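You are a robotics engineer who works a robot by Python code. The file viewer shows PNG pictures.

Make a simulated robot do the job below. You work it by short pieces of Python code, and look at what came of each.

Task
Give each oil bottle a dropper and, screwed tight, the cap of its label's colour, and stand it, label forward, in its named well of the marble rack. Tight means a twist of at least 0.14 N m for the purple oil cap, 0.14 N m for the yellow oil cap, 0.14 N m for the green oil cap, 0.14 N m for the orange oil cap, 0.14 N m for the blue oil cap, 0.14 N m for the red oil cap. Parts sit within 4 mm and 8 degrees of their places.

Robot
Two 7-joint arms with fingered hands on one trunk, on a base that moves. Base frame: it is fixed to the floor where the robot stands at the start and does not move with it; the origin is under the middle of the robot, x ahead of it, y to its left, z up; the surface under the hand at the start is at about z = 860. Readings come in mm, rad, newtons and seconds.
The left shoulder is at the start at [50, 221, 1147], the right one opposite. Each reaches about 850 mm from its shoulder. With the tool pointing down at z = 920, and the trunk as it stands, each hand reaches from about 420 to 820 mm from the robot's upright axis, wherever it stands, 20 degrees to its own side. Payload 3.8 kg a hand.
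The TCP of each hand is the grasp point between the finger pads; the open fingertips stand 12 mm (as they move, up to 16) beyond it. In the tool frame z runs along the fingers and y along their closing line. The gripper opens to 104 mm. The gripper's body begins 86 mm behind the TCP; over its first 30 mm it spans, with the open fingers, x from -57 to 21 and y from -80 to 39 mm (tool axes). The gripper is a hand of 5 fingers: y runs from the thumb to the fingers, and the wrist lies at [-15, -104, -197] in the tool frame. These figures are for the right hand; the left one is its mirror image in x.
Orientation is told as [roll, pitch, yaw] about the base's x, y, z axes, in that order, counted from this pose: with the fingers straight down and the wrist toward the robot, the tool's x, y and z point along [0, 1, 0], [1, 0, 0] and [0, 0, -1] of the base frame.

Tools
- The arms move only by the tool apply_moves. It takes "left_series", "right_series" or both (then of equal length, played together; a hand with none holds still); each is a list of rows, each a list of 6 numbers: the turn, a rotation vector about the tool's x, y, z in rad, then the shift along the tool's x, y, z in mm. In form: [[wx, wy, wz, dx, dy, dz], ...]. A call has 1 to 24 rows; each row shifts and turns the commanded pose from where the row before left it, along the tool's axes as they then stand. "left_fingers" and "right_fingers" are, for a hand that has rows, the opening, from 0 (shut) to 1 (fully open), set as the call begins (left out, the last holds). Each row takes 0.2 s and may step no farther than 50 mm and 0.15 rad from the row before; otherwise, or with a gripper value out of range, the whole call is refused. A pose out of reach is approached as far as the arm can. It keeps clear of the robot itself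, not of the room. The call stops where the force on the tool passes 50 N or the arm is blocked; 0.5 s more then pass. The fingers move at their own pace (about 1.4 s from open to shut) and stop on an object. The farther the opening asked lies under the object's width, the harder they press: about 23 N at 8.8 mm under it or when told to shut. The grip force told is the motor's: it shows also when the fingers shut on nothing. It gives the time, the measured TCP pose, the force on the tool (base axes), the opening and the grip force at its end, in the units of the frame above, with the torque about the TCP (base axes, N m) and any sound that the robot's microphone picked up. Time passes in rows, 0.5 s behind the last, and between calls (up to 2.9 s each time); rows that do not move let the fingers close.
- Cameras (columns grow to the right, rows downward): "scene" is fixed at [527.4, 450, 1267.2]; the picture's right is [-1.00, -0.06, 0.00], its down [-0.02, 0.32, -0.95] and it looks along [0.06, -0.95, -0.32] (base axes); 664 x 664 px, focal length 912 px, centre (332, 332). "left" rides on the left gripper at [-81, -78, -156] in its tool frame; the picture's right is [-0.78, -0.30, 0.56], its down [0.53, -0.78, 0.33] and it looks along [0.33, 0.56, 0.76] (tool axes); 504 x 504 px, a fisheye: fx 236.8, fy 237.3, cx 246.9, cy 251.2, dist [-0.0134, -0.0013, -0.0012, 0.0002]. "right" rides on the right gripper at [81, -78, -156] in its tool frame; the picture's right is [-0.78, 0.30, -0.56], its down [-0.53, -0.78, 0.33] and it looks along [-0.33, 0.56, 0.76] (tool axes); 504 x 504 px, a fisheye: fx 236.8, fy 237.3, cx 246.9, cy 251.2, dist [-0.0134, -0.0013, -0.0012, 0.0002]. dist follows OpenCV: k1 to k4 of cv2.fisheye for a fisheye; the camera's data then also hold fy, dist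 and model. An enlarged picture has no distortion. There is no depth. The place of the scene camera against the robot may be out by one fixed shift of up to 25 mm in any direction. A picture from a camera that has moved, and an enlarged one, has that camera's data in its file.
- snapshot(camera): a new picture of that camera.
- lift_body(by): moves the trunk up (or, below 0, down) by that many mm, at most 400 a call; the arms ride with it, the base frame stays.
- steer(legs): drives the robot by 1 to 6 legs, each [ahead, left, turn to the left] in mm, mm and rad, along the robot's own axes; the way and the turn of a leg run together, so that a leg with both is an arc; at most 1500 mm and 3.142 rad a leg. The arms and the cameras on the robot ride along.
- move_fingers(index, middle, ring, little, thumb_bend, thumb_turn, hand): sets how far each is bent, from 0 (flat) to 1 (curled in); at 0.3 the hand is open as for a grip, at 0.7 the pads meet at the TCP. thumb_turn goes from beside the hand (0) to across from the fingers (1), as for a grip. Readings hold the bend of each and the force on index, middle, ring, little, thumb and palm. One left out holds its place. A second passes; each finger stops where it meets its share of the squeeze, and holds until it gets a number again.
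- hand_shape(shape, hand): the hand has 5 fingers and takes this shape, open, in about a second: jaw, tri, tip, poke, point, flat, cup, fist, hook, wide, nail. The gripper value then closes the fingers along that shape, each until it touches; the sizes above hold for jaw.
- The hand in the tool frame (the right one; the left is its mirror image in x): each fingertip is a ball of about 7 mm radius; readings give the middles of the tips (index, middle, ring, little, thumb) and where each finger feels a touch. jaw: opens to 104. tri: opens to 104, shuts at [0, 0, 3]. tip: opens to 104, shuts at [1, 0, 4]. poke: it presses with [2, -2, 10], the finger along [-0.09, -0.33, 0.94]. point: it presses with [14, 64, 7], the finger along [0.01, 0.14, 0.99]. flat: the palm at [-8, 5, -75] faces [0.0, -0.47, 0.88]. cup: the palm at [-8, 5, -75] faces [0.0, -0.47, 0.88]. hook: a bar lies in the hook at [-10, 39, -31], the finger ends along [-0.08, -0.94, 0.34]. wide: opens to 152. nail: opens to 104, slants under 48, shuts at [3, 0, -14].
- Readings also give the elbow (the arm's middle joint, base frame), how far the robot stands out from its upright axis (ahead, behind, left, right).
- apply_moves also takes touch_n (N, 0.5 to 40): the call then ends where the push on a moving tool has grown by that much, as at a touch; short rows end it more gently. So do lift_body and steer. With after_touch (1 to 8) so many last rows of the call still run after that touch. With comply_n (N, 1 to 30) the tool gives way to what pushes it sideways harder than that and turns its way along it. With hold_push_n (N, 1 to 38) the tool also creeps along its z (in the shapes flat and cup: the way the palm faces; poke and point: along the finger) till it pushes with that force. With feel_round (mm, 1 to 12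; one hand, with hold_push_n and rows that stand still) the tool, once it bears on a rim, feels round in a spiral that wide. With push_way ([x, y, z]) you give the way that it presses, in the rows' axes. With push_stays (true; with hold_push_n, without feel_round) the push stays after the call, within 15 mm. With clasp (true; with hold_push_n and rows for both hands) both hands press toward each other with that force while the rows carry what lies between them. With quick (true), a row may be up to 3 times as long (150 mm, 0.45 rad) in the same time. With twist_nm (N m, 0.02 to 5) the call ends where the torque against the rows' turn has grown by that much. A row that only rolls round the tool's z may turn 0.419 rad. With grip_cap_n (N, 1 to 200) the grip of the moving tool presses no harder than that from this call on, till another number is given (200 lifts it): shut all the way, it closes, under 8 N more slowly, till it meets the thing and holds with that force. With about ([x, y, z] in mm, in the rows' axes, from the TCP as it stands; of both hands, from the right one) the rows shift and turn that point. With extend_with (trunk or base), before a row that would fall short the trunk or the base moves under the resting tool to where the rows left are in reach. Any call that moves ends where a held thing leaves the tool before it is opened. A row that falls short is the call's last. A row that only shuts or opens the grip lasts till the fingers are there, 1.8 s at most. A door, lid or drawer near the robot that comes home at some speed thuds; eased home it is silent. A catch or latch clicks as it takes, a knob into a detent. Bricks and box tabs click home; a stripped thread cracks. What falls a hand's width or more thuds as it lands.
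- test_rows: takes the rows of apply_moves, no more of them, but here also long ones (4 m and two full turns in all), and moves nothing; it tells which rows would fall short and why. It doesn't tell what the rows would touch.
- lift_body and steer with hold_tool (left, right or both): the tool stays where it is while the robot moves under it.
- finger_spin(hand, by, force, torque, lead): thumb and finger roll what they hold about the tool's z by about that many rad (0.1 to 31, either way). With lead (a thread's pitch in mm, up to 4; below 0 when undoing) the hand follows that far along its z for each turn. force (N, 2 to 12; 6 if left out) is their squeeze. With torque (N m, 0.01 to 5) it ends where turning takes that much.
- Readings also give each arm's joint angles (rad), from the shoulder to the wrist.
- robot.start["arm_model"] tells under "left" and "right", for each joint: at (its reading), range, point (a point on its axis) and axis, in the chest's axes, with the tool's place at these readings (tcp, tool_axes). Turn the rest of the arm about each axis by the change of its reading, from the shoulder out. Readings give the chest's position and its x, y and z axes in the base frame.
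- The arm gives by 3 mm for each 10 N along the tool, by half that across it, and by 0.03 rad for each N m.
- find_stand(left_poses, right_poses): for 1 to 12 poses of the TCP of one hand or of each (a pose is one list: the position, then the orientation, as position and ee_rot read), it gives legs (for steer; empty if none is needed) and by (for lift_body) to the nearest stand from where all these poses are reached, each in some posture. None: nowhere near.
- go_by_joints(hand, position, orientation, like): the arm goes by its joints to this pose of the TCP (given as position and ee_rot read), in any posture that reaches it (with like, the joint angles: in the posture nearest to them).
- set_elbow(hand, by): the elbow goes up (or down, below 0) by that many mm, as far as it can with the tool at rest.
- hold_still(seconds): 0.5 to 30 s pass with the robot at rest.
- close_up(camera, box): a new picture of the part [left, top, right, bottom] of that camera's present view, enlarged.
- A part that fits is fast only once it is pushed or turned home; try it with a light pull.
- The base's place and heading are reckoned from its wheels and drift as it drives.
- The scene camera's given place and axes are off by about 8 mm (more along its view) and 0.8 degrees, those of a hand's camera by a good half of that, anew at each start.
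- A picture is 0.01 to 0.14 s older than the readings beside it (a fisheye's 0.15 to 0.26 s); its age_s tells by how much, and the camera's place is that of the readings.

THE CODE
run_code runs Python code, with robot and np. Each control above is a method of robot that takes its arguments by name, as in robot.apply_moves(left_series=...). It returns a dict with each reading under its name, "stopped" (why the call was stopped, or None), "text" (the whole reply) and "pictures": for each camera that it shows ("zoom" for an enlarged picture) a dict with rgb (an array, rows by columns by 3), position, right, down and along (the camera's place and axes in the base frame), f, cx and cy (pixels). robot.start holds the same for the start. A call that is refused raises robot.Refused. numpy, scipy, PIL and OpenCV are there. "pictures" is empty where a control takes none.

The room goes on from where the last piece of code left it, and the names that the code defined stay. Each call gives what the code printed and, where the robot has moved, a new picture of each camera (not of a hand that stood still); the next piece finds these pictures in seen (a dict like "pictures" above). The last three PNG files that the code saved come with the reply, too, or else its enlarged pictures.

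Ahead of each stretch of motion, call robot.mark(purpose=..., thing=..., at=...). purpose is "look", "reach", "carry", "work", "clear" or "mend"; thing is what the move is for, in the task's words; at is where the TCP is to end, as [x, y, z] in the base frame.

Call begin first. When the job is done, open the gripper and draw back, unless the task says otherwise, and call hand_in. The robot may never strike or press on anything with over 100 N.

Request:
begin()

```text
The code runs in /workdir/runs/start0.
t: 0.0
left_position: [483.5, -48.8, 1096.7]
left_ee_rot: [0.0, -0.001, 0.0]
left_force: [-0.7, -0.1, 0.4]
left_wrist_torque: [0.02, -0.02, -0.01]
left_grip_width: 103.6
left_finger_force: 0.0
left_shape: jaw
left_bend: [0.3, 0.3, 0.3, 0.3, 0.3, 0.97]
left_finger forces: [0.0, 0.0, 0.1, 0.0, 0.0, 0.1]
left_fingertips: [[-6.5, 57.9, 2.5], [10.6, 59.0, 3.6], [28.3, 59.5, -0.7], [43.5, 57.7, -18.8], [-0.5, -58.8, 2.7]]
left_joint angles: [1.548, 0.152, -0.981, 1.765, 0.775, -2.011, 1.175]
left_elbow: [341.0, 240.4, 1112.4]
right_position: [371.0, -436.2, 1088.7]
right_ee_rot: [0.0, 0.001, -0.001]
right_force: [0.4, -0.7, 0.3]
right_wrist_torque: [-0.01, 0.0, -0.01]
right_grip_width: 103.8
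right_finger_force: 0.2
right_shape: jaw
right_bend: [0.3, 0.3, 0.3, 0.3, 0.3, 0.97]
right_finger forces: [0.1, 0.0, 0.0, 0.0, 0.0, 0.1]
right_fingertips: [[6.1, 58.2, 2.9], [-10.8, 58.8, 3.6], [-28.1, 58.1, -0.8], [-43.2, 57.6, -19.5], [-0.7, -59.0, 1.9]]
right_joint angles: [1.014, 2.239, -0.689, 2.161, 1.993, -0.932, 0.134]
right_elbow: [-61.8, -461.0, 1271.4]
trunk travel left (down, up): [-225.0, 231.0]
robot x, y, heading: [0.2, 1.8, -0.003]
stands out: [560.0, 316.0, 305.0, 530.0]
chest position: [11.0, -0.4, 1151.8]
chest axes: [[0.99, 0.0, -0.141], [0.0, 1.0, 0.0001], [0.141, -0.0001, 0.99]]
at 0 s; pictures: scene, right, left
```

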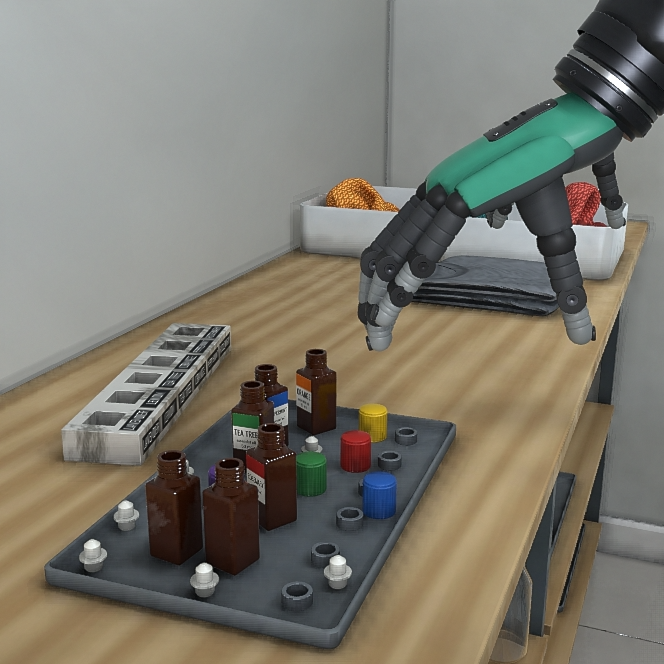

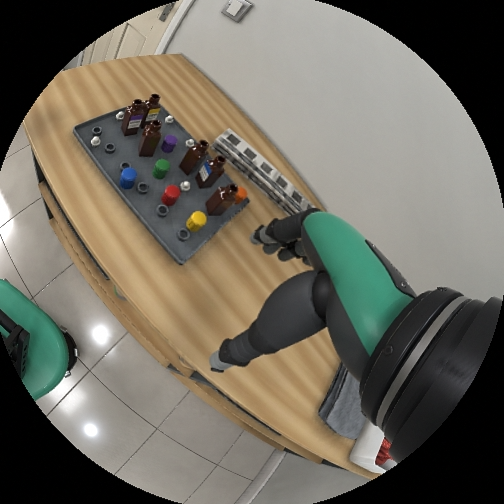

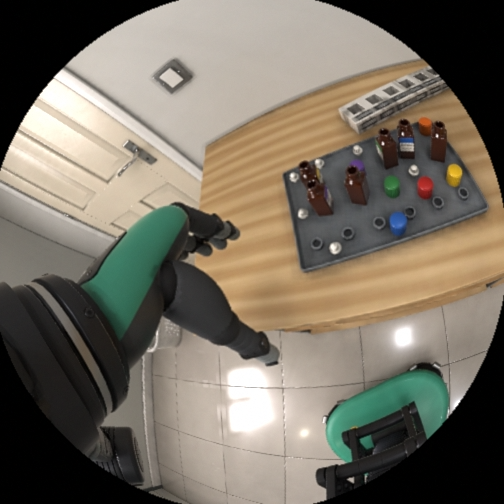

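```python
import numpy as np, json
from PIL import Image
print(robot.start.keys())
for k,v in robot.start['pictures'].items():
    print(k,{a:(b if a!='rgb' else b.shape) for a,b in v.items()})
print(json.dumps(robot.start['arm_model'],default=lambda x:np.array(x).tolist()))
r=robot.close_up(camera='scene',box=[40,330,370,660])
Image.fromarray(r['pictures']['zoom']['rgb']).save('a.png')
print({a:(b if a!='rgb' else b.shape) for a,b in r['pictures']['zoom'].items()})
r=robot.close_up(camera='scene',box=[50,300,250,500])
Image.fromarray(r['pictures']['zoom']['rgb']).save('b.png')
r=robot.close_up(camera='scene',box=[200,330,460,590])
Image.fromarray(r['pictures']['zoom']['rgb']).save('c.png')
```

```text
dict_keys(['stopped', 'text', 't', 'left_position', 'left_ee_rot', 'left_force', 'left_wrist_torque', 'left_grip_width', 'left_finger_force', 'left_shape', 'left_bend', 'left_finger forces', 'left_fingertips', 'left_joint angles', 'left_elbow', 'right_position', 'right_ee_rot', 'right_force', 'right_wrist_torque', 'right_grip_width', 'right_finger_force', 'right_shape', 'right_bend', 'right_finger forces', 'right_fingertips', 'right_joint angles', 'right_elbow', 'trunk travel left (down, up)', 'robot x, y, heading', 'stands out', 'chest position', 'chest axes', 'pictures', 'arm_model'])
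scene {'position': array([ 527.4,  450. , 1267.2]), 'right': array([-0.9983, -0.0588,  0.    ]), 'down': array([-0.0187,  0.3173, -0.9481]), 'along': array([ 0.0557, -0.9465, -0.3179]), 'f': 912.2, 'cx': 332.0, 'cy': 332.0, 'age_s': 0.035, 'rgb': (664, 664, 3)}
right {'position': array([ 295.2, -355.6, 1243.9]), 'right': array([ 0.2962, -0.7771,  0.5554]), 'down': array([-0.7774, -0.5339, -0.3325]), 'along': array([ 0.5549, -0.3333, -0.7622]), 'f': 236.8, 'cx': 246.9, 'cy': 251.2, 'fy': 237.3, 'dist': array([-0.0134, -0.0013, -0.0012,  0.0002]), 'model': 'fisheye', 'age_s': 0.189, 'rgb': (504, 504, 3)}
left {'position': array([ 406. , -129.4, 1252.3]), 'right': array([-0.2949, -0.7762, -0.5572]), 'down': array([-0.7771,  0.5341, -0.333 ]), 'along': array([ 0.5561,  0.3349, -0.7607]), 'f': 236.8, 'cx': 246.9, 'cy': 251.2, 'fy': 237.3, 'dist': array([-0.0134, -0.0013, -0.0012,  0.0002]), 'model': 'fisheye', 'age_s': 0.166, 'rgb': (504, 504, 3)}
{"left": {"at": [1.54776, 0.15132, -0.98018, 1.764, 0.77528, -2.0101, 1.17426], "range": [[-1.15192, 2.96706], [-0.40143, 2.56563], [-2.56563, 2.56563], [0.03491, 2.51327], [-2.86234, 2.86234], [-2.00713, 2.00713], [-3.00197, 3.00197]], "point": [[39.7, 152.2, 0.2], [39.7, 221.2, 0.2], [126.3, 234.4, -1.8], [332.4, 241.0, 10.0], [356.2, 153.1, 70.0], [344.1, -33.1, 192.2], [383.0, -33.1, 153.4]], "axis": [[0.0, -1.0, 0.0001], [0.0228, 0.0001, 0.9997], [-0.9883, -0.1508, 0.0226], [0.065, -0.5506, -0.8323], [0.0544, 0.8347, -0.548], [-0.651, -0.3865, -0.6533], [-0.7084, 0.0, 0.7059]], "slides": [false, false, false, false, false, false, false], "tcp": [475.3, -48.1, 11.7], "tool_axes": [[-0.0001, 1.0, -0.0001], [0.99, 0.0001, 0.1409], [0.1409, -0.0001, -0.99]]}, "right": {"at": [1.01439, 2.23996, -0.6901, 2.16089, 1.99247, -0.93218, 0.13491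], "range": [[-1.15192, 2.96706], [-0.40143, 2.56563], [-2.56563, 2.56563], [0.03491, 2.51327], [-2.86234, 2.86234], [-2.00713, 2.00713], [-3.00197, 3.00197]], "point": [[39.7, -151.9, 0.3], [39.7, -221.0, 0.3], [-6.4, -289.7, 29.0], [-89.5, -461.7, 107.5], [14.4, -476.1, 137.0], [233.8, -451.9, 168.9], [272.8, -451.9, 130.1]], "axis": [[0.0, -1.0, 0.0001], [-0.5279, -0.0001, -0.8493], [-0.5269, -0.7843, 0.3276], [-0.1777, 0.4786, 0.8599], [0.9838, 0.1083, 0.143], [0.0952, -0.9909, 0.0951], [0.7084, 0.0003, -0.7058]], "slides": [false, false, false, false, false, false, false], "tcp": [365.1, -436.8, -11.6], "tool_axes": [[-0.0003, 1.0, 0.0002], [0.99, 0.0002, 0.141], [0.141, 0.0002, -0.99]]}}
{'position': array([ 527.4,  450. , 1267.2]), 'right': array([-0.9983, -0.0588,  0.    ]), 'down': array([-0.0187,  0.3173, -0.9481]), 'along': array([ 0.0557, -0.9465, -0.3179]), 'f': 1835.4, 'cx': 587.5, 'cy': 4.0, 'age_s': 0.035, 'rgb': (664, 664, 3)}
at 0 s; pictures: a.png, b.png, c.png
```

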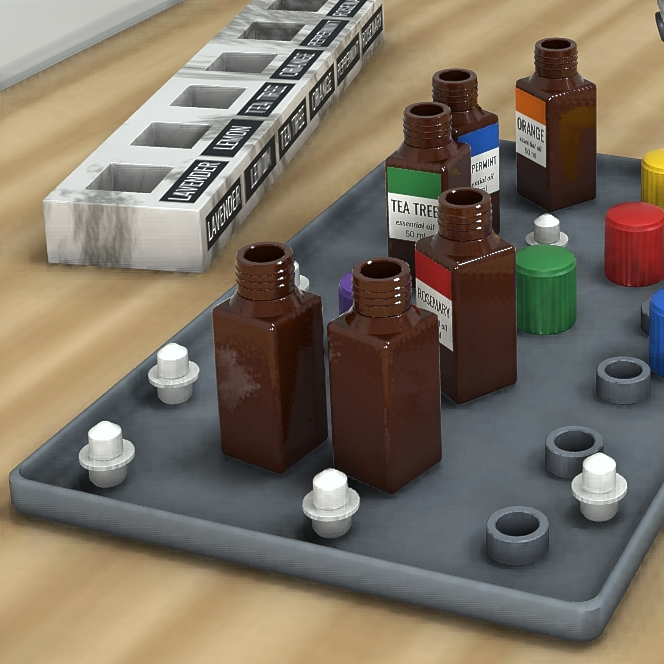

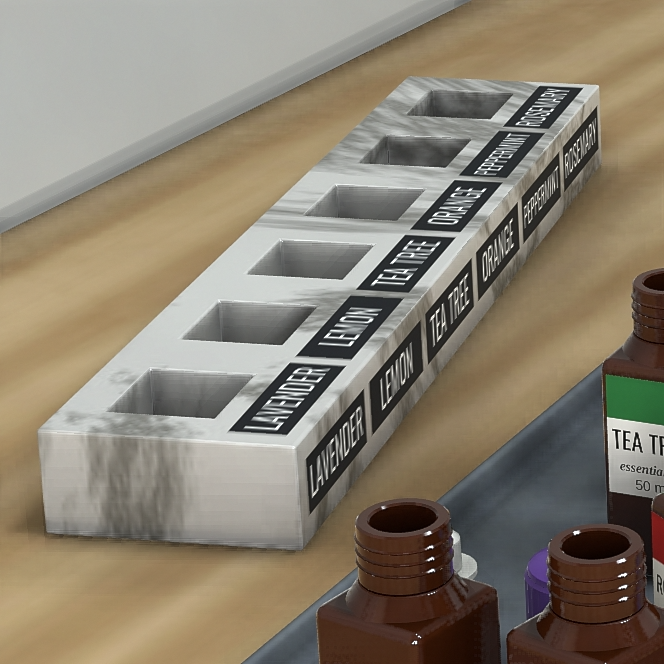

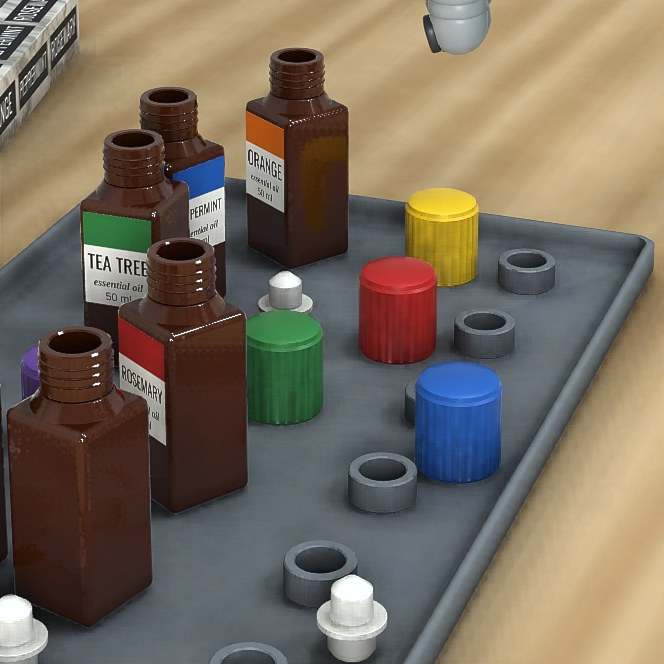

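```python
import pickle
P={}
def cu(cam,box,name=None):
    r=robot.close_up(camera=cam,box=list(box))
    p=r['pictures']['zoom']
    if name:
        P[name]=p
        Image.fromarray(p['rgb']).save(name+'.png')
    return p
def info(p): return {a:(np.round(b,4).tolist() if a not in('rgb','model') else None) for a,b in p.items()}
print(info(cu('left',[270,70,504,304],'L0')))
print(info(cu('right',[65,80,265,280],'R0')))
print(info(cu('right',[200,110,330,240],'R1')))
```

```text
{'position': [406.0, -129.4, 1252.3], 'right': [-0.2949, -0.7762, -0.5572], 'down': [-0.7771, 0.5341, -0.333], 'along': [0.5561, 0.3349, -0.7607], 'f': 117.5, 'cx': 251.8, 'cy': 251.8, 'age_s': 0.166, 'rgb': None}
{'position': [295.2, -355.6, 1243.9], 'right': [0.2962, -0.7771, 0.5554], 'down': [-0.7774, -0.5339, -0.3325], 'along': [0.5549, -0.3333, -0.7622], 'f': 350.3, 'cx': 470.8, 'cy': 445.8, 'age_s': 0.189, 'rgb': None}
{'position': [295.2, -355.6, 1243.9], 'right': [0.2962, -0.7771, 0.5554], 'down': [-0.7774, -0.5339, -0.3325], 'along': [0.5549, -0.3333, -0.7622], 'f': 750.2, 'cx': 179.1, 'cy': 539.5, 'age_s': 0.189, 'rgb': None}
at 0 s; pictures: L0.png, R0.png, R1.png
```

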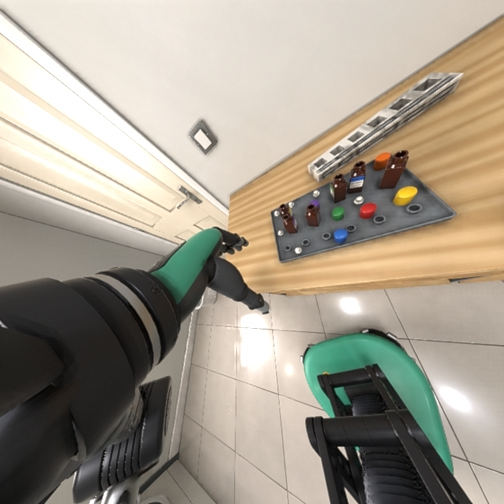

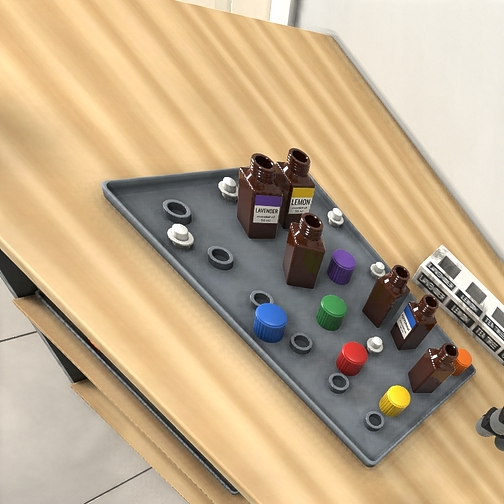

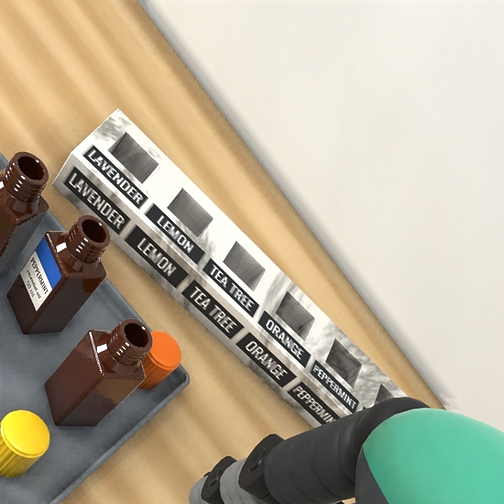

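```python
print(info(cu('left',[280,140,380,240],'L1')))
print(info(cu('left',[370,105,470,205],'L2')))
print(info(cu('right',[105,85,205,185],'R2')))
```

```text
{'position': [406.0, -129.4, 1252.3], 'right': [-0.2949, -0.7762, -0.5572], 'down': [-0.7771, 0.5341, -0.333], 'along': [0.5561, 0.3349, -0.7607], 'f': 904.3, 'cx': -127.4, 'cy': 536.4, 'age_s': 0.166, 'rgb': None}
{'position': [406.0, -129.4, 1252.3], 'right': [-0.2949, -0.7762, -0.5572], 'down': [-0.7771, 0.5341, -0.333], 'along': [0.5561, 0.3349, -0.7607], 'f': 261.7, 'cx': -57.5, 'cy': 561.1, 'age_s': 0.166, 'rgb': None}
{'position': [295.2, -355.6, 1243.9], 'right': [0.2962, -0.7771, 0.5554], 'down': [-0.7774, -0.5339, -0.3325], 'along': [0.5549, -0.3333, -0.7622], 'f': 682.6, 'cx': 614.8, 'cy': 701.7, 'age_s': 0.189, 'rgb': None}
at 0 s; pictures: L1.png, L2.png, R2.png
```

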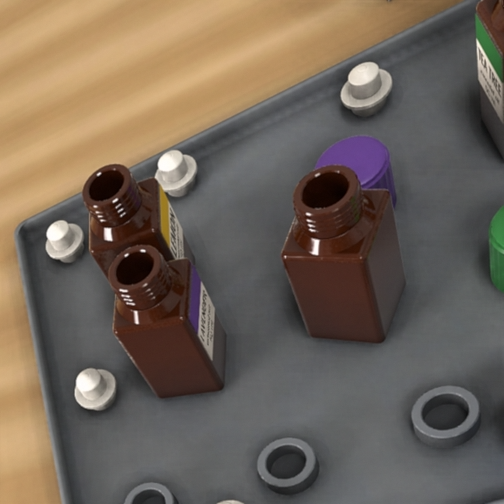

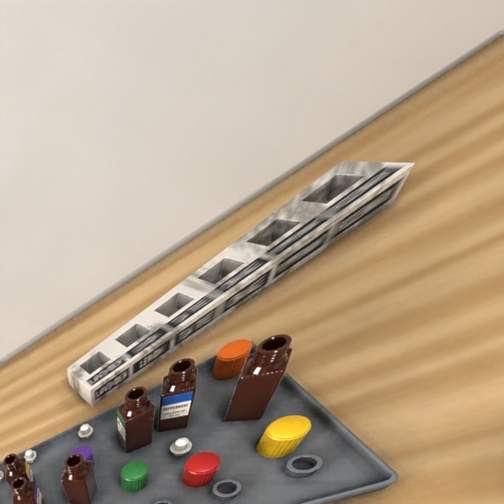

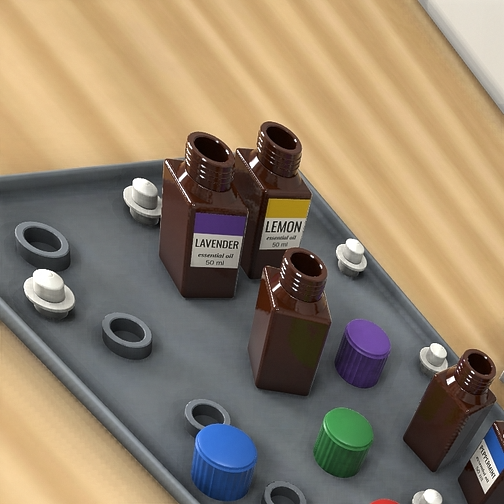

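```python
print(info(cu('scene',[60,480,171,591],'S1')))
print(info(cu('scene',[270,520,381,631],'S2')))
print(info(cu('scene',[135,440,275,580],'S3')))
```

```text
{'position': [527.4, 450.0, 1267.2], 'right': [-0.9983, -0.0588, 0.0], 'down': [-0.0187, 0.3173, -0.9481], 'along': [0.0557, -0.9465, -0.3179], 'f': 5456.5, 'cx': 1627.1, 'cy': -885.3, 'age_s': 0.035, 'rgb': None}
{'position': [527.4, 450.0, 1267.2], 'right': [-0.9983, -0.0588, 0.0], 'down': [-0.0187, 0.3173, -0.9481], 'along': [0.0557, -0.9465, -0.3179], 'f': 5456.5, 'cx': 370.9, 'cy': -1124.6, 'age_s': 0.035, 'rgb': None}
{'position': [527.4, 450.0, 1267.2], 'right': [-0.9983, -0.0588, 0.0], 'down': [-0.0187, 0.3173, -0.9481], 'along': [0.0557, -0.9465, -0.3179], 'f': 4326.3, 'cx': 934.3, 'cy': -512.2, 'age_s': 0.035, 'rgb': None}
at 0 s; pictures: S1.png, S2.png, S3.png
```

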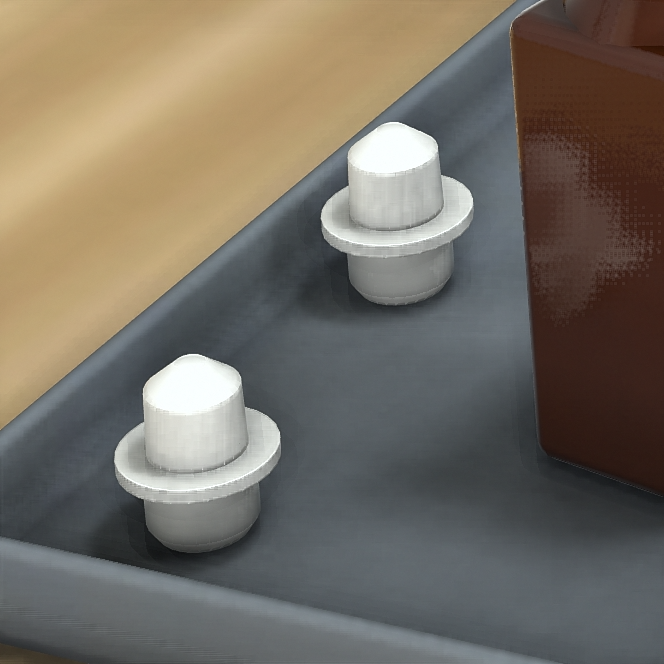

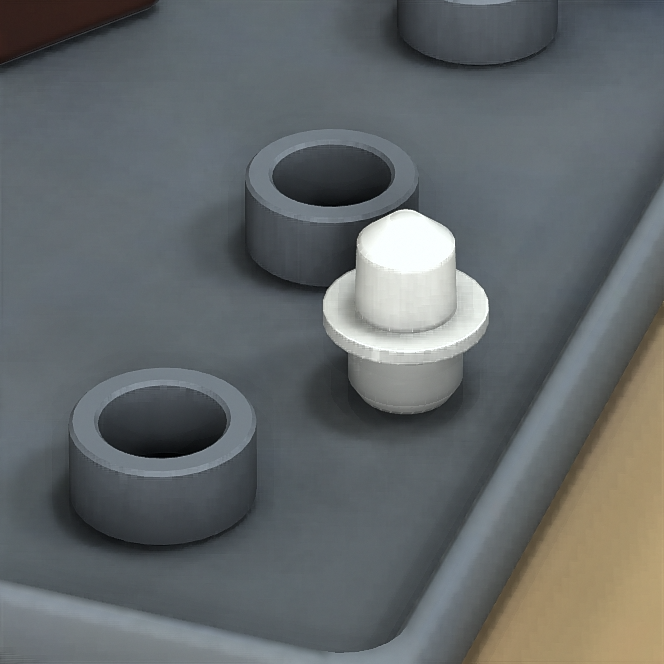

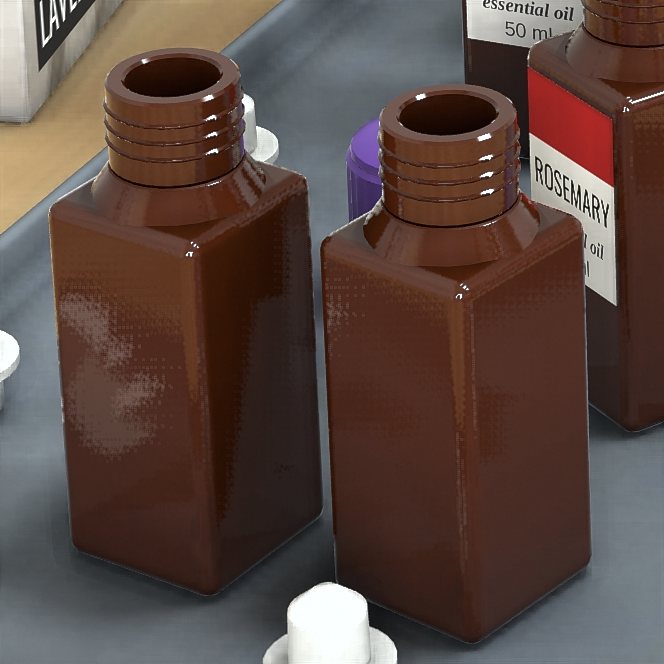

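```python
import cv2
from scipy.spatial.transform import Rotation as Rot
from scipy.optimize import least_squares
np.set_printoptions(precision=2,suppress=True,linewidth=160)
def camR(p):
    R=np.array([p['right'],p['down'],p['along']],float).T
    U,_,Vt=np.linalg.svd(R); return U@Vt
def ray(p,uv):
    x=(uv[0]-p['cx'])/p['f']; y=(uv[1]-p['cy'])/p.get('fy',p['f'])
    if p.get('model')=='fisheye':
        td=np.hypot(x,y); t=td; k=p['dist']
        for _ in range(8): t=td/(1+k[0]*t**2+k[1]*t**4+k[2]*t**6+k[3]*t**8)
        d=np.array([np.sin(t)*x/td,np.sin(t)*y/td,np.cos(t)])
    else: d=np.array([x,y,1.]); d/=np.linalg.norm(d)
    return np.array(p['position'],float),camR(p)@d
def proj(p,X):
    X=np.atleast_2d(X); c=(X-np.array(p['position']))@camR(p)
    if p.get('model')=='fisheye':
        r=np.hypot(c[:,0],c[:,1])+1e-12; t=np.arctan2(r,c[:,2]); k=p['dist']
        td=t*(1+k[0]*t**2+k[1]*t**4+k[2]*t**6+k[3]*t**8)
        return np.c_[p['cx']+p['f']*td*c[:,0]/r,p['cy']+p['fy']*td*c[:,1]/r]
    return np.c_[p['cx']+p['f']*c[:,0]/c[:,2],p['cy']+p['f']*c[:,1]/c[:,2]]
def tri(obs):
    A=np.zeros((3,3));b=np.zeros(3);rs=[]
    for p,uv in obs:
        o,d=ray(p,uv);M=np.eye(3)-np.outer(d,d);A+=M;b+=M@o;rs.append((o,M))
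    X=np.linalg.solve(A,b)
    return X,[round(float(np.linalg.norm(M@(X-o))),1) for o,M in rs]
def onz(p,uv,z):
    o,d=ray(p,uv); return o+d*(z-o[2])/d[2]
cu('scene',[40,330,370,660],'Sa');cu('scene',[50,300,250,500],'Sb');cu('scene',[200,330,460,590],'Sc')
O={'lemon':[('Sa',(265,253)),('R0',(298,157)),('L1',(107,184))],
'lav':[('Sa',(381,271)),('R0',(263,162)),('L1',(136,266))],
'rose':[('Sa',(465,198)),('R0',(313,221)),('L1',(327,188))],
'tea':[('Sa',(426,110)),('R0',(402,272)),('L2',(137,393))],
'pep':[('Sa',(455,76)),('R0',(431,302)),('L2',(182,365))],
'ora':[('Sa',(556,45)),('R0',(451,352)),('L2',(276,343))]}
for k,v in O.items():
    print(k,tri([(P[n],uv) for n,uv in v]),tri([(P[n],uv) for n,uv in v[1:]]))
cu('left',[290,200,360,270],'L3');cu('left',[345,130,415,200],'L4');cu('left',[395,110,475,190],'L5')
```

```text
lemon (array([ 690.52, -164.42,  960.44]), [5.8, 7.5, 10.2]) (array([ 719.9 , -158.7 ,  938.22]), [2.3, 2.3])
lav (array([ 645.88, -154.03,  960.24]), [6.8, 7.0, 9.8]) (array([ 670.91, -148.15,  939.57]), [1.6, 1.6])
rose (array([ 623.81, -219.85,  959.78]), [7.7, 7.4, 10.5]) (array([ 647.76, -218.52,  938.99]), [0.9, 0.9])
tea (array([ 652.67, -314.7 ,  958.83]), [7.2, 6.9, 10.6]) (array([ 677.41, -319.46,  939.06]), [0.9, 0.9])
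pep (array([ 645.89, -359.38,  958.33]), [7.8, 7.1, 11.9]) (array([ 672.32, -367.66,  936.81]), [1.6, 1.6])
ora (array([ 601.74, -409.06,  956.33]), [8.0, 6.6, 11.9]) (array([ 624.66, -420.51,  934.79]), [1.5, 1.5])
at 0 s; pictures: L3.png, L4.png, L5.png
```

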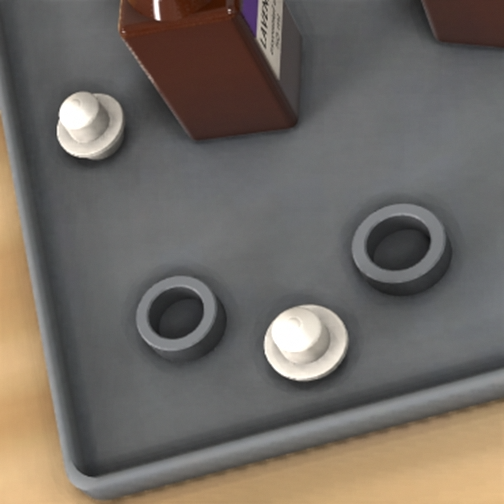

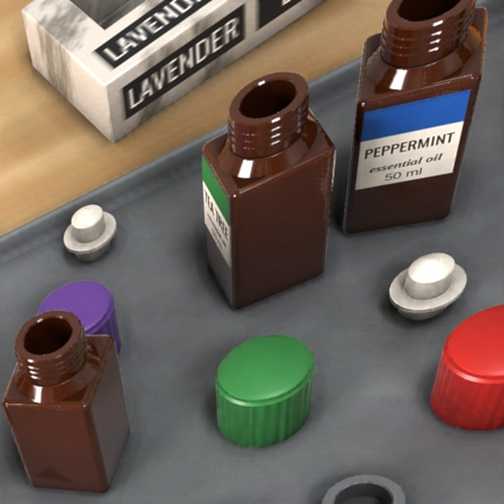

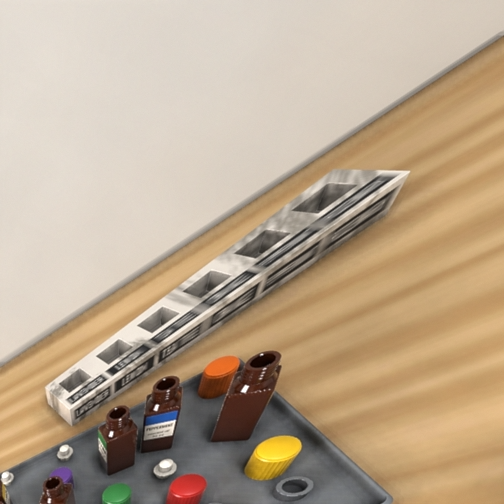

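```python
import time, os
print(os.cpu_count())
S0=robot.start
def Rtool(rpy): return Rot.from_euler('xyz',rpy).as_matrix()@np.array([[0,1,0],[1,0,0],[0,0,-1.]]).T
def pose(r,h): return np.array(r[h+'_position'],float),Rtool(r[h+'_ee_rot'])
p,R=pose(S0,'left')
tips=p+np.array(S0['left_fingertips'])@R.T
z=cu('scene',[340,150,620,430],'Sh')
print(tips,proj(z,tips))
cu('right',[150,140,240,230],'R3');cu('right',[140,185,220,265],'R4')
```

```text
2
[[ 541.4   -55.3  1094.26]
 [ 542.5   -38.2  1093.16]
 [ 543.    -20.5  1097.46]
 [ 541.18   -5.3  1115.56]
 [ 424.7   -49.3  1093.94]] [[ 44.67 445.22]
 [ 37.83 472.55]
 [ 33.24 480.65]
 [ 39.6  427.27]
 [527.5  463.72]]
at 0 s; pictures: Sh.png, R3.png, R4.png
```

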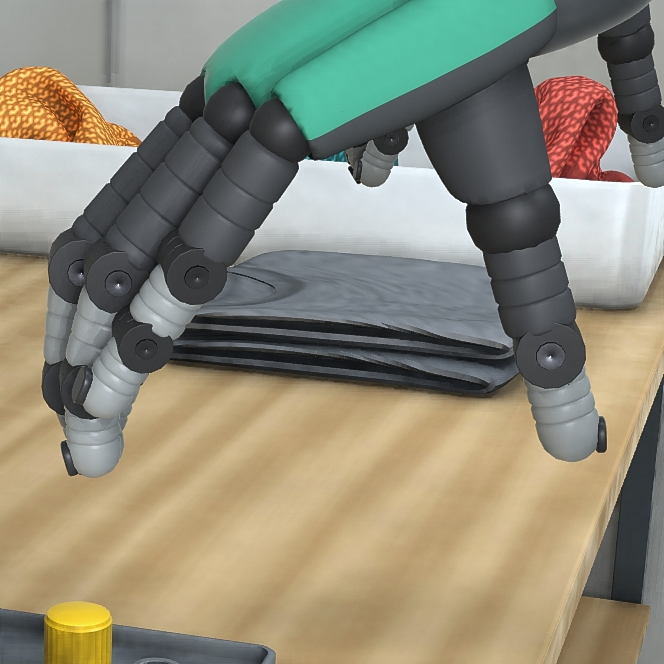

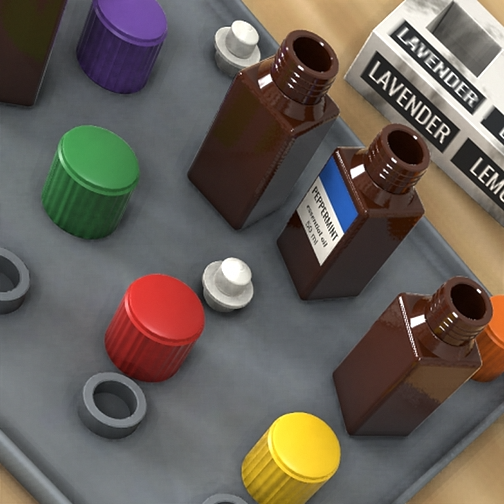

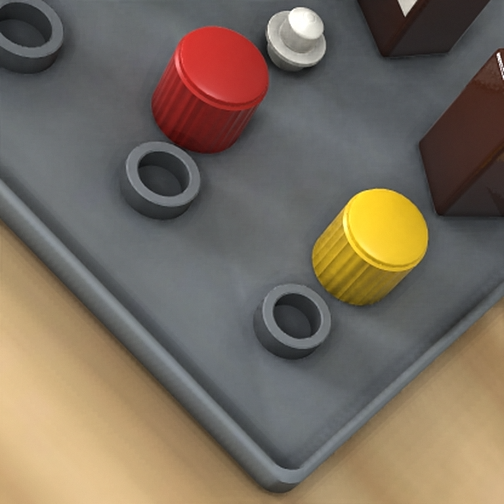

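```python
O={'b_lemon':[('S3',(174,76)),('R2',(281,136)),('L1',(107,184))],
'b_lav':[('S3',(448,113)),('R2',(209,149)),('L1',(136,266))],
'b_rose':[('Sc',(181,251)),('R2',(306,264)),('L1',(327,188)),('L4',(49,336))],
'b_tea':[('Sc',(134,139)),('R3',(311,55)),('L4',(269,96))],
'b_pep':[('Sc',(168,96)),('R3',(404,149)),('L5',(166,382))],
'b_ora':[('Sc',(297,56)),('R3',(468,299)),('L5',(264,359))],
'd1':[('S1',(197,450)),('L1',(64,242))],
'd2':[('S1',(397,210)),('L1',(176,175)),('R2',(351,259))],
'd3':[('Sa',(331,499)),('L3',(90,125)),('R2',(143,204))],
'd4':[('S2',(406,310)),('L3',(306,343)),('R2',(49,292))],
'd5':[('L1',(366,91)),('L4',(90,234)),('R3',(237,47))],
'd6':[('Sc',(286,303)),('L4',(428,283)),('R3',(228,283))],
'r1':[('S2',(163,420)),('L3',(177,314)),('R2',(41,243))],
'r2':[('S2',(332,175)),('L3',(399,245)),('R2',(126,331))],
'r3':[('Sc',(382,469)),('L1',(446,411)),('R2',(207,414))],
'r5':[('Sc',(484,322)),('R4',(163,174)),('L5',(212,520))][:2],
'r6':[('Sc',(527,260)),('R4',(296,315)),('L5',(295,485))],
'c_green':[('Sc',(283,327)),('L4',(265,369)),('R3',(98,158))],
'c_red':[('Sc',(398,271)),('R4',(223,63)),('L5',(188,486))],
'c_yellow':[('Sc',(442,200)),('R4',(388,225)),('L5',(279,449))],
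'c_blue':[('Sc',(458,379)),('R2',(223,446))],
'c_purple':[('R2',(366,339)),('L1',(354,165))],
'c_orange':[('R1',(163,349)),('L5',(223,365))],
'k_tfl':[('Sb',(297,447)),('R1',(81,152)),('L4',(110,83))],
'k_tbl':[('Sb',(39,431)),('R1',(119,108)),('L4',(22,8))],
'k_tfr':[('Sb',(598,85)),('L5',(409,171))],
'k_tbr':[('Sb',(411,76)),('L5',(331,170))],
'g_bfl':[('Sb',(303,549)),('R1',(52,188)),('L4',(112,141))],
'w_1':[('Sb',(180,392)),('R1',(134,158)),('L5',(75,379))],
'w_2':[('Sb',(248,321)),('R1',(190,212)),('L5',(117,351))],
'w_3':[('Sb',(311,259)),('R1',(243,264)),('L5',(158,320))],
'w_4':[('Sb',(364,202)),('R1',(295,314)),('L5',(207,283))],
'w_5':[('Sb',(414,151)),('R1',(344,362)),('L5',(263,243))],
'w_6':[('Sb',(460,104)),('L5',(324,198))],
}
def adj(p,c):
    q=dict(p);R=camR(p)
    R2=R@Rot.from_rotvec(c[3:6]).as_matrix()
    q['position']=np.array(p['position'])+R@c[:3]
    q['right'],q['down'],q['along']=R2.T
    return q
names=list(O);X0=np.array([tri([(P[n],uv) for n,uv in O[k]])[0] for k in names])
grp={'b':0,'d':1,'r':2,'c':3,'k':4,'w':4,'g':5}
def res(x):
    C={'S':x[0:6],'L':x[6:12],'R':x[12:18]};Z=x[18:24];X=x[24:].reshape(-1,3)
    r=[C['S'][:3]/15,C['S'][3:]/0.01,C['L'][:3]/3,C['L'][3:]/0.006,C['R'][:3]/3,C['R'][3:]/0.006]
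    Q={n:adj(p,C[n[0]]) for n,p in P.items()}
    for k,Xk in zip(names,X):
        for n,uv in O[k]:
            o,d=ray(Q[n],uv); v=Xk-o
            r.append(np.cross(d,v)/0.5)
        r.append([(Xk[2]-Z[grp[k[0]]])/0.2])
    r.append([(Z[5]-860)/3])
    # fingertips in the scene picture
    for t,uv in [(tips[4],(570,433)),(tips[2],(96,449)),(tips[3],(103,393))]:
        o,d=ray(Q['Sh'],uv); r.append(np.cross(d,t-o)/1.5)
    return np.concatenate(r)
x0=np.r_[np.zeros(18),[938,875,872,890,890,860],X0.ravel()]
s=least_squares(res,x0,loss='soft_l1',x_scale='jac');x=s.x
CAL={'S':x[0:6],'L':x[6:12],'R':x[12:18]}
for k in CAL: print(k,CAL[k][:3],np.degrees(CAL[k][3:]))
print(x[18:24],s.cost)
W0=dict(zip(names,x[24:].reshape(-1,3)))
Q={n:adj(p,CAL[n[0]]) for n,p in P.items()}
for k in names: print(k,W0[k],[round(float(np.linalg.norm(np.cross(ray(Q[n],uv)[1],W0[k]-ray(Q[n],uv)[0]))),1) for n,uv in O[k]])
print(proj(Q['Sh'],tips))
```

```text
S [-14.28  11.26  -9.5 ] [ 0.43 -0.03 -0.03]
L [ 5.69  3.01 -2.22] [ 0.11  0.27 -0.08]
R [-1.99 -1.89  0.11] [ 0.21 -0.11 -0.  ]
[951.78 878.59 877.2  898.36 895.15 861.72] 85.56951830002171
b_lemon [ 701.32 -163.32  951.84] [0.2, 1.1, 0.3]
b_lav [ 654.62 -152.66  951.81] [0.1, 0.7, 0.6]
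b_rose [ 631.64 -219.84  951.77] [0.2, 0.5, 0.3, 0.5]
b_tea [ 660.68 -316.14  951.76] [0.0, 0.6, 0.3]
b_pep [ 654.4  -362.12  951.75] [0.3, 1.5, 1.0]
b_ora [ 608.86 -410.7   951.77] [0.2, 0.0, 0.2]
d1 [ 760.31 -137.08  878.6 ] [0.2, 0.2]
d2 [ 751.23 -199.46  878.51] [0.4, 0.9, 0.8]
d3 [ 668.59 -110.55  878.61] [0.8, 0.3, 0.7]
d4 [ 571.95 -126.55  878.62] [0.6, 0.3, 1.4]
d5 [ 721.8  -281.06  878.56] [0.5, 0.4, 1.0]
d6 [ 608.33 -336.41  878.63] [0.6, 0.6, 0.1]
r1 [ 599.5  -102.97  877.16] [0.1, 0.2, 0.6]
r2 [ 582.91 -159.06  877.2 ] [0.0, 0.1, 0.1]
r3 [ 566.76 -215.37  877.29] [0.4, 0.5, 1.1]
r5 [ 532.88 -328.42  877.15] [0.4, 0.1]
r6 [ 516.36 -384.68  877.21] [0.5, 0.2, 1.0]
c_green [ 603.71 -275.74  898.33] [0.1, 0.1, 0.2]
c_red [ 564.95 -324.32  898.35] [0.2, 0.5, 1.1]
c_yellow [ 549.74 -392.28  898.36] [0.4, 0.4, 1.3]
c_blue [ 541.61 -238.58  898.37] [0.7, 0.7]
c_purple [ 674.43 -248.72  898.36] [0.3, 0.4]
c_orange [ 671.19 -442.05  898.36] [0.4, 0.4]
k_tfl [ 772.82 -325.32  895.07] [1.1, 4.9, 1.0]
k_tbl [ 850.85 -329.93  895.17] [0.8, 0.6, 0.5]
k_tfr [ 742.28 -667.51  895.18] [0.3, 0.3]
k_tbr [ 819.26 -673.69  895.24] [1.1, 1.0]
g_bfl [ 772.91 -323.79  861.73] [0.4, 1.2, 2.0]
w_1 [ 817.22 -359.41  895.17] [0.0, 0.6, 0.7]
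w_2 [ 811.54 -415.6   895.18] [0.7, 0.9, 3.4]
w_3 [ 805.86 -470.78  895.18] [0.4, 0.4, 0.9]
w_4 [ 801.78 -528.28  895.15] [0.3, 0.3, 0.6]
w_5 [ 796.28 -585.31  895.07] [0.9, 0.1, 1.1]
w_6 [ 791.07 -640.93  895.1 ] [0.5, 0.5]
[[101.36 416.34]
 [ 96.3  441.82]
 [ 93.84 448.1 ]
 [102.55 393.76]
 [576.87 433.72]]
at 0 s; pictures: none, as the robot has not moved
```

```python
def depth(p,X): return (np.array(X)-p['position'])@camR(p)[:,2]
def zat(p,uv,xy):
    o,d=ray(p,uv); t=((np.array(xy[:2])-o[:2])@d[:2])/(d[:2]@d[:2]); return o[2]+t*d[2]
def zfront(p,uv,xy,r):
    o,d=ray(p,uv); t=((np.array(xy[:2])-o[:2])@d[:2])/(d[:2]@d[:2])-r/np.linalg.norm(d[:2]); return o[2]+t*d[2]
q=Q['S2'];k=depth(q,W0['d4'])/q['f']
print('dropper flange',166*k,'nose',100*k,'stem',114*k,'ring',188*depth(q,W0['r1'])/q['f'],130*depth(q,W0['r1'])/q['f'])
X=W0['d4']
print('apex',zat(q,(405,210),X),'nose top',zfront(q,(406,272),X,50*k),'flange top',zfront(q,(406,351),X,83*k),'flange bot',zfront(q,(406,362),X,83*k),'bottom',zfront(q,(406,413),X,50*k))
print('ring bottom',zfront(q,(163,545),W0['r1'],94*depth(q,W0['r1'])/q['f']))
q=Q['S3'];X=W0['b_lav'];k=depth(q,X)/q['f']
print('neck',140*k,134*k,'bore',96*k,'neck base z',zfront(q,(450,226),X,67*k),'cone dia',178*k,zfront(q,(450,265),X,88*k))
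zf=866.5
for nm,img,uvs in [('lav','S3',[(336,585),(476,643),(591,571)]),('lemon','S3',[(74,551),(210,597),(322,518)]),('rose','Sc',[(173,513),(247,488)]),('ora','Sc',[(248,250),(288,268),(348,253)]),('tea','R3',[(189,176),(238,228),(277,202)]),('pep','R3',[(278,245),(303,299),(357,294)]),('ora','R3',[(333,375),(350,434),(404,433)]),('rose','L1',[(311,335),(381,341),(405,283)])]:
    pts=np.array([onz(Q[img],uv,zf) for uv in uvs])
    dd=np.diff(pts,axis=0)
    print(nm,pts[:,:2].round(1).tolist(),np.linalg.norm(dd,axis=1),np.degrees(np.arctan2(dd[:,1],dd[:,0])),np.linalg.norm(pts[:,:2]-W0['b_'+nm][:2],axis=1))
c=onz(q,(476,643),zf);print('body top',zat(q,(461,292),c))
q=Q['Sc'];X=W0['c_blue'];k=depth(q,X)/q['f'];print('cap dia',87*k,'bottom',zfront(q,(458,482),X,43*k))
q=Q['Sb']
for uvs in [[(108,411),(215,418),(256,375),(152,368)],[(181,339),(279,345),(315,305),(220,299)],[(247,275),(341,279),(376,244),(282,240)],[(305,216),(398,221),(426,188),(335,185)],[(360,163),(447,167),(472,139),(385,136)],[(408,116),(492,120),(513,94),(430,91)]]:
    pts=np.array([onz(q,uv,895.15) for uv in uvs]);print(pts[:,:2].round(1).tolist(),pts.mean(0),np.linalg.norm(np.diff(np.r_[pts,pts[:1]],axis=0),axis=1))
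q=Q['Sa']
print('tray',[onz(q,uv,873) for uv in [(8,470),(594,612)]],onz(Q['Sc'],(655,236),873),onz(Q['R1'],(190,370),873))
cu('scene',[340,395,451,506],'S4');cu('scene',[55,385,166,496],'S5');cu('scene',[225,340,345,460],'S6')
```

```text
dropper flange 20.68407841749857 nose 12.460288203312391 stem 14.204728551776125 ring 22.723580033165774 15.713113852721014
apex 892.5143407451003 nose top 887.6647014698799 flange top 879.1443963452284 flange bot 877.5845971215892 bottom 867.5658671778474
ring bottom 867.4123594175758
neck 22.21774047126957 21.265551593929445 bore 15.23502203744199 neck base z 937.4253460189396 cone dia 28.248270027757023 932.3596196939026
lav [[675.9, -150.4], [650.2, -135.0], [634.6, -157.1]] [29.96 27.06] [ 149.08 -125.28] [21.43 18.2  20.51]
lemon [[721.5, -158.0], [695.9, -145.6], [682.2, -170.6]] [28.48 28.45] [ 154.35 -118.67] [20.9  18.51 20.45]
rose [[633.9, -201.9], [611.4, -219.3]] [28.47] [-142.28] [18.05 20.29]
ora [[629.4, -411.1], [611.6, -394.5], [588.3, -410.6]] [24.37 28.39] [ 136.93 -145.38] [20.58 16.47 20.59]
tea [[654.1, -298.5], [647.1, -326.1], [673.6, -332.4]] [28.47 27.29] [-104.37  -13.36] [18.78 16.87 20.79]
pep [[653.2, -343.1], [636.5, -364.1], [658.3, -382.2]] [26.81 28.33] [-128.45  -39.71] [19.05 18.   20.45]
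ora [[611.6, -391.4], [590.7, -410.0], [608.5, -430.2]] [27.96 26.9 ] [-138.46  -48.68] [19.45 18.18 19.5 ]
rose [[635.4, -199.6], [614.1, -218.3], [631.7, -240.0]] [28.36 27.99] [-138.7   -50.97] [20.62 17.65 20.19]
body top 929.7821328130278
cap dia 29.068742599801077 bottom 868.3709393800264
[[834.4, -344.4], [801.3, -341.3], [798.0, -373.6], [831.2, -377.0]] [ 816.22 -359.1   895.15] [33.19 32.46 33.42 32.78]
[[829.2, -400.3], [797.3, -397.4], [794.6, -431.0], [826.6, -434.3]] [ 811.91 -415.76  895.15] [32.08 33.76 32.2  34.08]
[[823.7, -455.9], [791.8, -454.2], [788.0, -487.1], [820.9, -488.9]] [ 806.11 -471.52  895.15] [31.96 33.1  32.94 33.16]
[[819.1, -512.8], [785.7, -509.8], [783.4, -544.0], [816.7, -545.2]] [ 801.22 -527.93  895.15] [33.62 34.29 33.28 32.49]
[[813.5, -569.4], [780.8, -567.0], [778.2, -599.0], [811.5, -600.5]] [ 795.98 -583.95  895.15] [32.82 32.12 33.38 31.11]
[[808.3, -624.6], [775.2, -621.8], [773.4, -654.3], [806.7, -656.1]] [ 790.88 -639.2   895.15] [33.22 32.55 33.35 31.5 ]
tray [array([ 797.59, -132.45,  873.  ]), array([569.67, -59.41, 873.  ])] [ 462.85 -420.6   873.  ] [ 698.32 -473.32  873.  ]
at 0 s; pictures: S4.png, S5.png, S6.png
```

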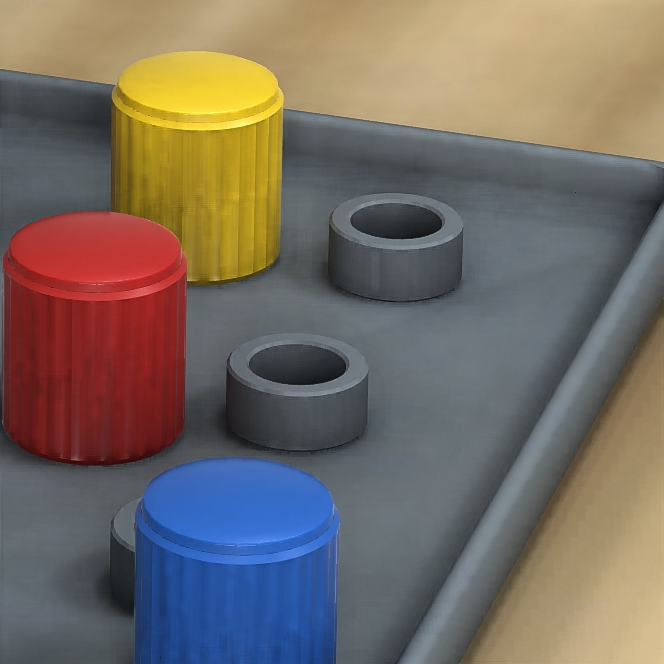

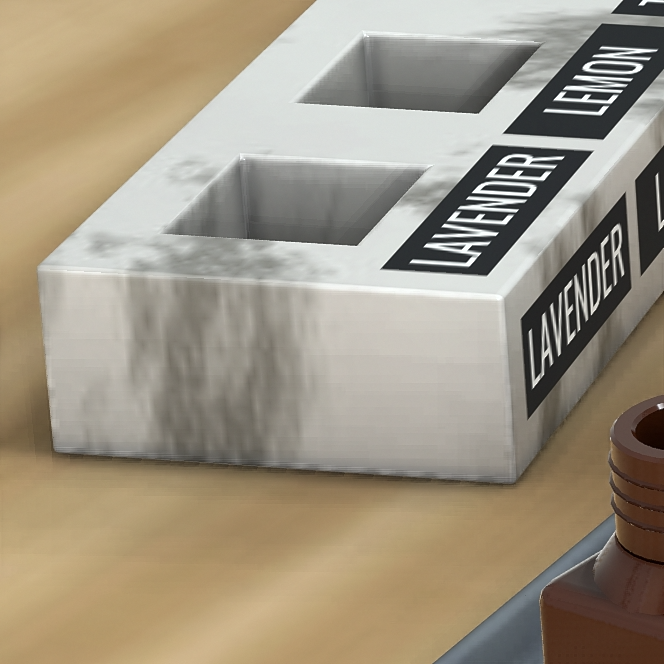

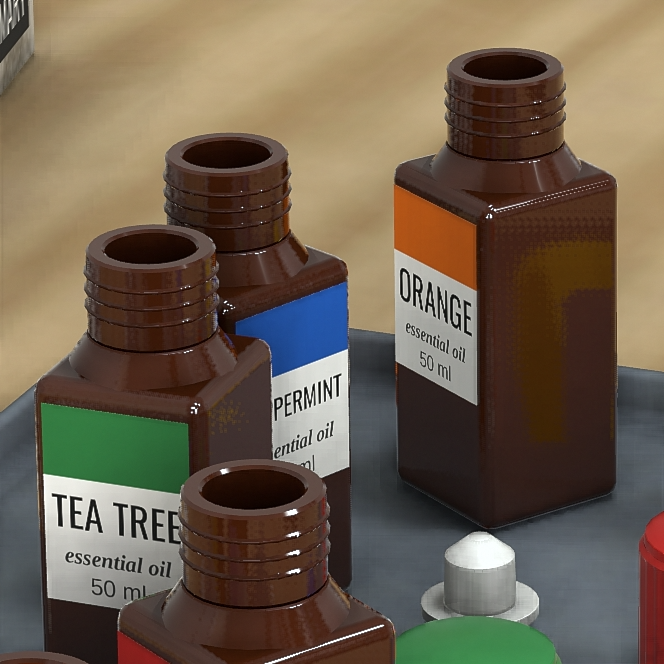

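```python
for k,v in robot.start['pictures'].items(): P[k[0].upper()+'f']=v
Q={n:adj(p,CAL[n[0]]) for n,p in P.items()}
print('edge',[onz(Q['Sf'],uv,861.7) for uv in [(463,663),(560,420),(645,222)]])
print('edge L',[onz(Q['L0'],uv,861.7) for uv in [(270,292),(500,275)]])
print('wall',[onz(Q['Sf'],uv,861.7) for uv in [(0,396),(150,322),(295,252)]])
print('base',[onz(Q['Lf'],uv,250) for uv in [(330,412),(380,380),(430,368)]], [onz(Q['Rf'],uv,250) for uv in [(68,355),(45,318),(5,283)]])
pl,Rl=pose(S0,'left')
def onx(q,uv,xt):
    o,d=ray(q,uv);o=(o-pl)@Rl;d=d@Rl;return o+d*(xt-o[0])/d[0]
q=Q['Sh']
for n,uv,xt in [('idx pip',(78,268),-4),('mid pip',(115,283),18),('ring pip',(112,283),35),('lit pip',(197,277),50),('lit dip',(146,348),50),('mid dip',(68,388),11),('idx mcp',(200,95),-7),('ring mcp',(228,110),28),('lit mcp',(280,128),44),('th ip',(549,355),7),('th mcp',(513,218),0),('th cmc',(470,95),0),('th tip',(570,433),0),('ring tip',(96,449),28)]:
    print(n,onx(q,uv,xt))
print('mm/px',depth(q,pl)/q['f'])
print(proj(Q['Sf'],[P['Lf']['position'],P['Rf']['position'],pl+Rl@[15,-104,-197]]))
cu('scene',[480,0,664,184],'Sw');cu('left',[0,200,300,500],'Lw');cu('right',[200,190,400,390],'Rw')
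```

```text
edge [array([483.95, -49.18, 861.7 ]), array([ 348.11, -459.7 ,  861.7 ]), array([  -35.25, -1579.04,   861.7 ])]
edge L [array([499.3 ,  25.08, 861.7 ]), array([ 357.34, -367.9 ,  861.7 ])]
wall [array([ 981.6 , -490.48,  861.7 ]), array([ 879.45, -781.7 ,  861.7 ]), array([  713.09, -1239.4 ,   861.7 ])]
base [array([212.56, 207.95, 250.  ]), array([256.75, -33.05, 250.  ]), array([ 194.26, -234.34,  250.  ])] [array([ 149.16, -248.48,  250.  ]), array([221.77, -98.41, 250.  ]), array([223.78, 139.85, 250.  ])]
idx pip [ -4.    64.32 -36.28]
mid pip [ 18.   55.3 -38.2]
ring pip [ 35.    56.06 -42.47]
lit pip [ 50.    37.58 -47.91]
lit dip [ 50.    48.3  -31.58]
mid dip [ 11.    66.08 -10.11]
idx mcp [ -7.    35.84 -78.5 ]
ring mcp [ 28.    30.97 -80.9 ]
lit mcp [ 44.    20.51 -79.83]
th ip [  7.   -48.83 -19.39]
th mcp [  0.   -39.07 -51.14]
th cmc [  0.   -26.87 -80.34]
th tip [  0.   -57.01   2.39]
ring tip [28.   58.99 -0.39]
mm/px 0.2465744356878146
[[610.13  46.29]
 [681.03  53.39]
 [717.12 -38.44]]
at 0 s; pictures: Sw.png, Lw.png, Rw.png
```

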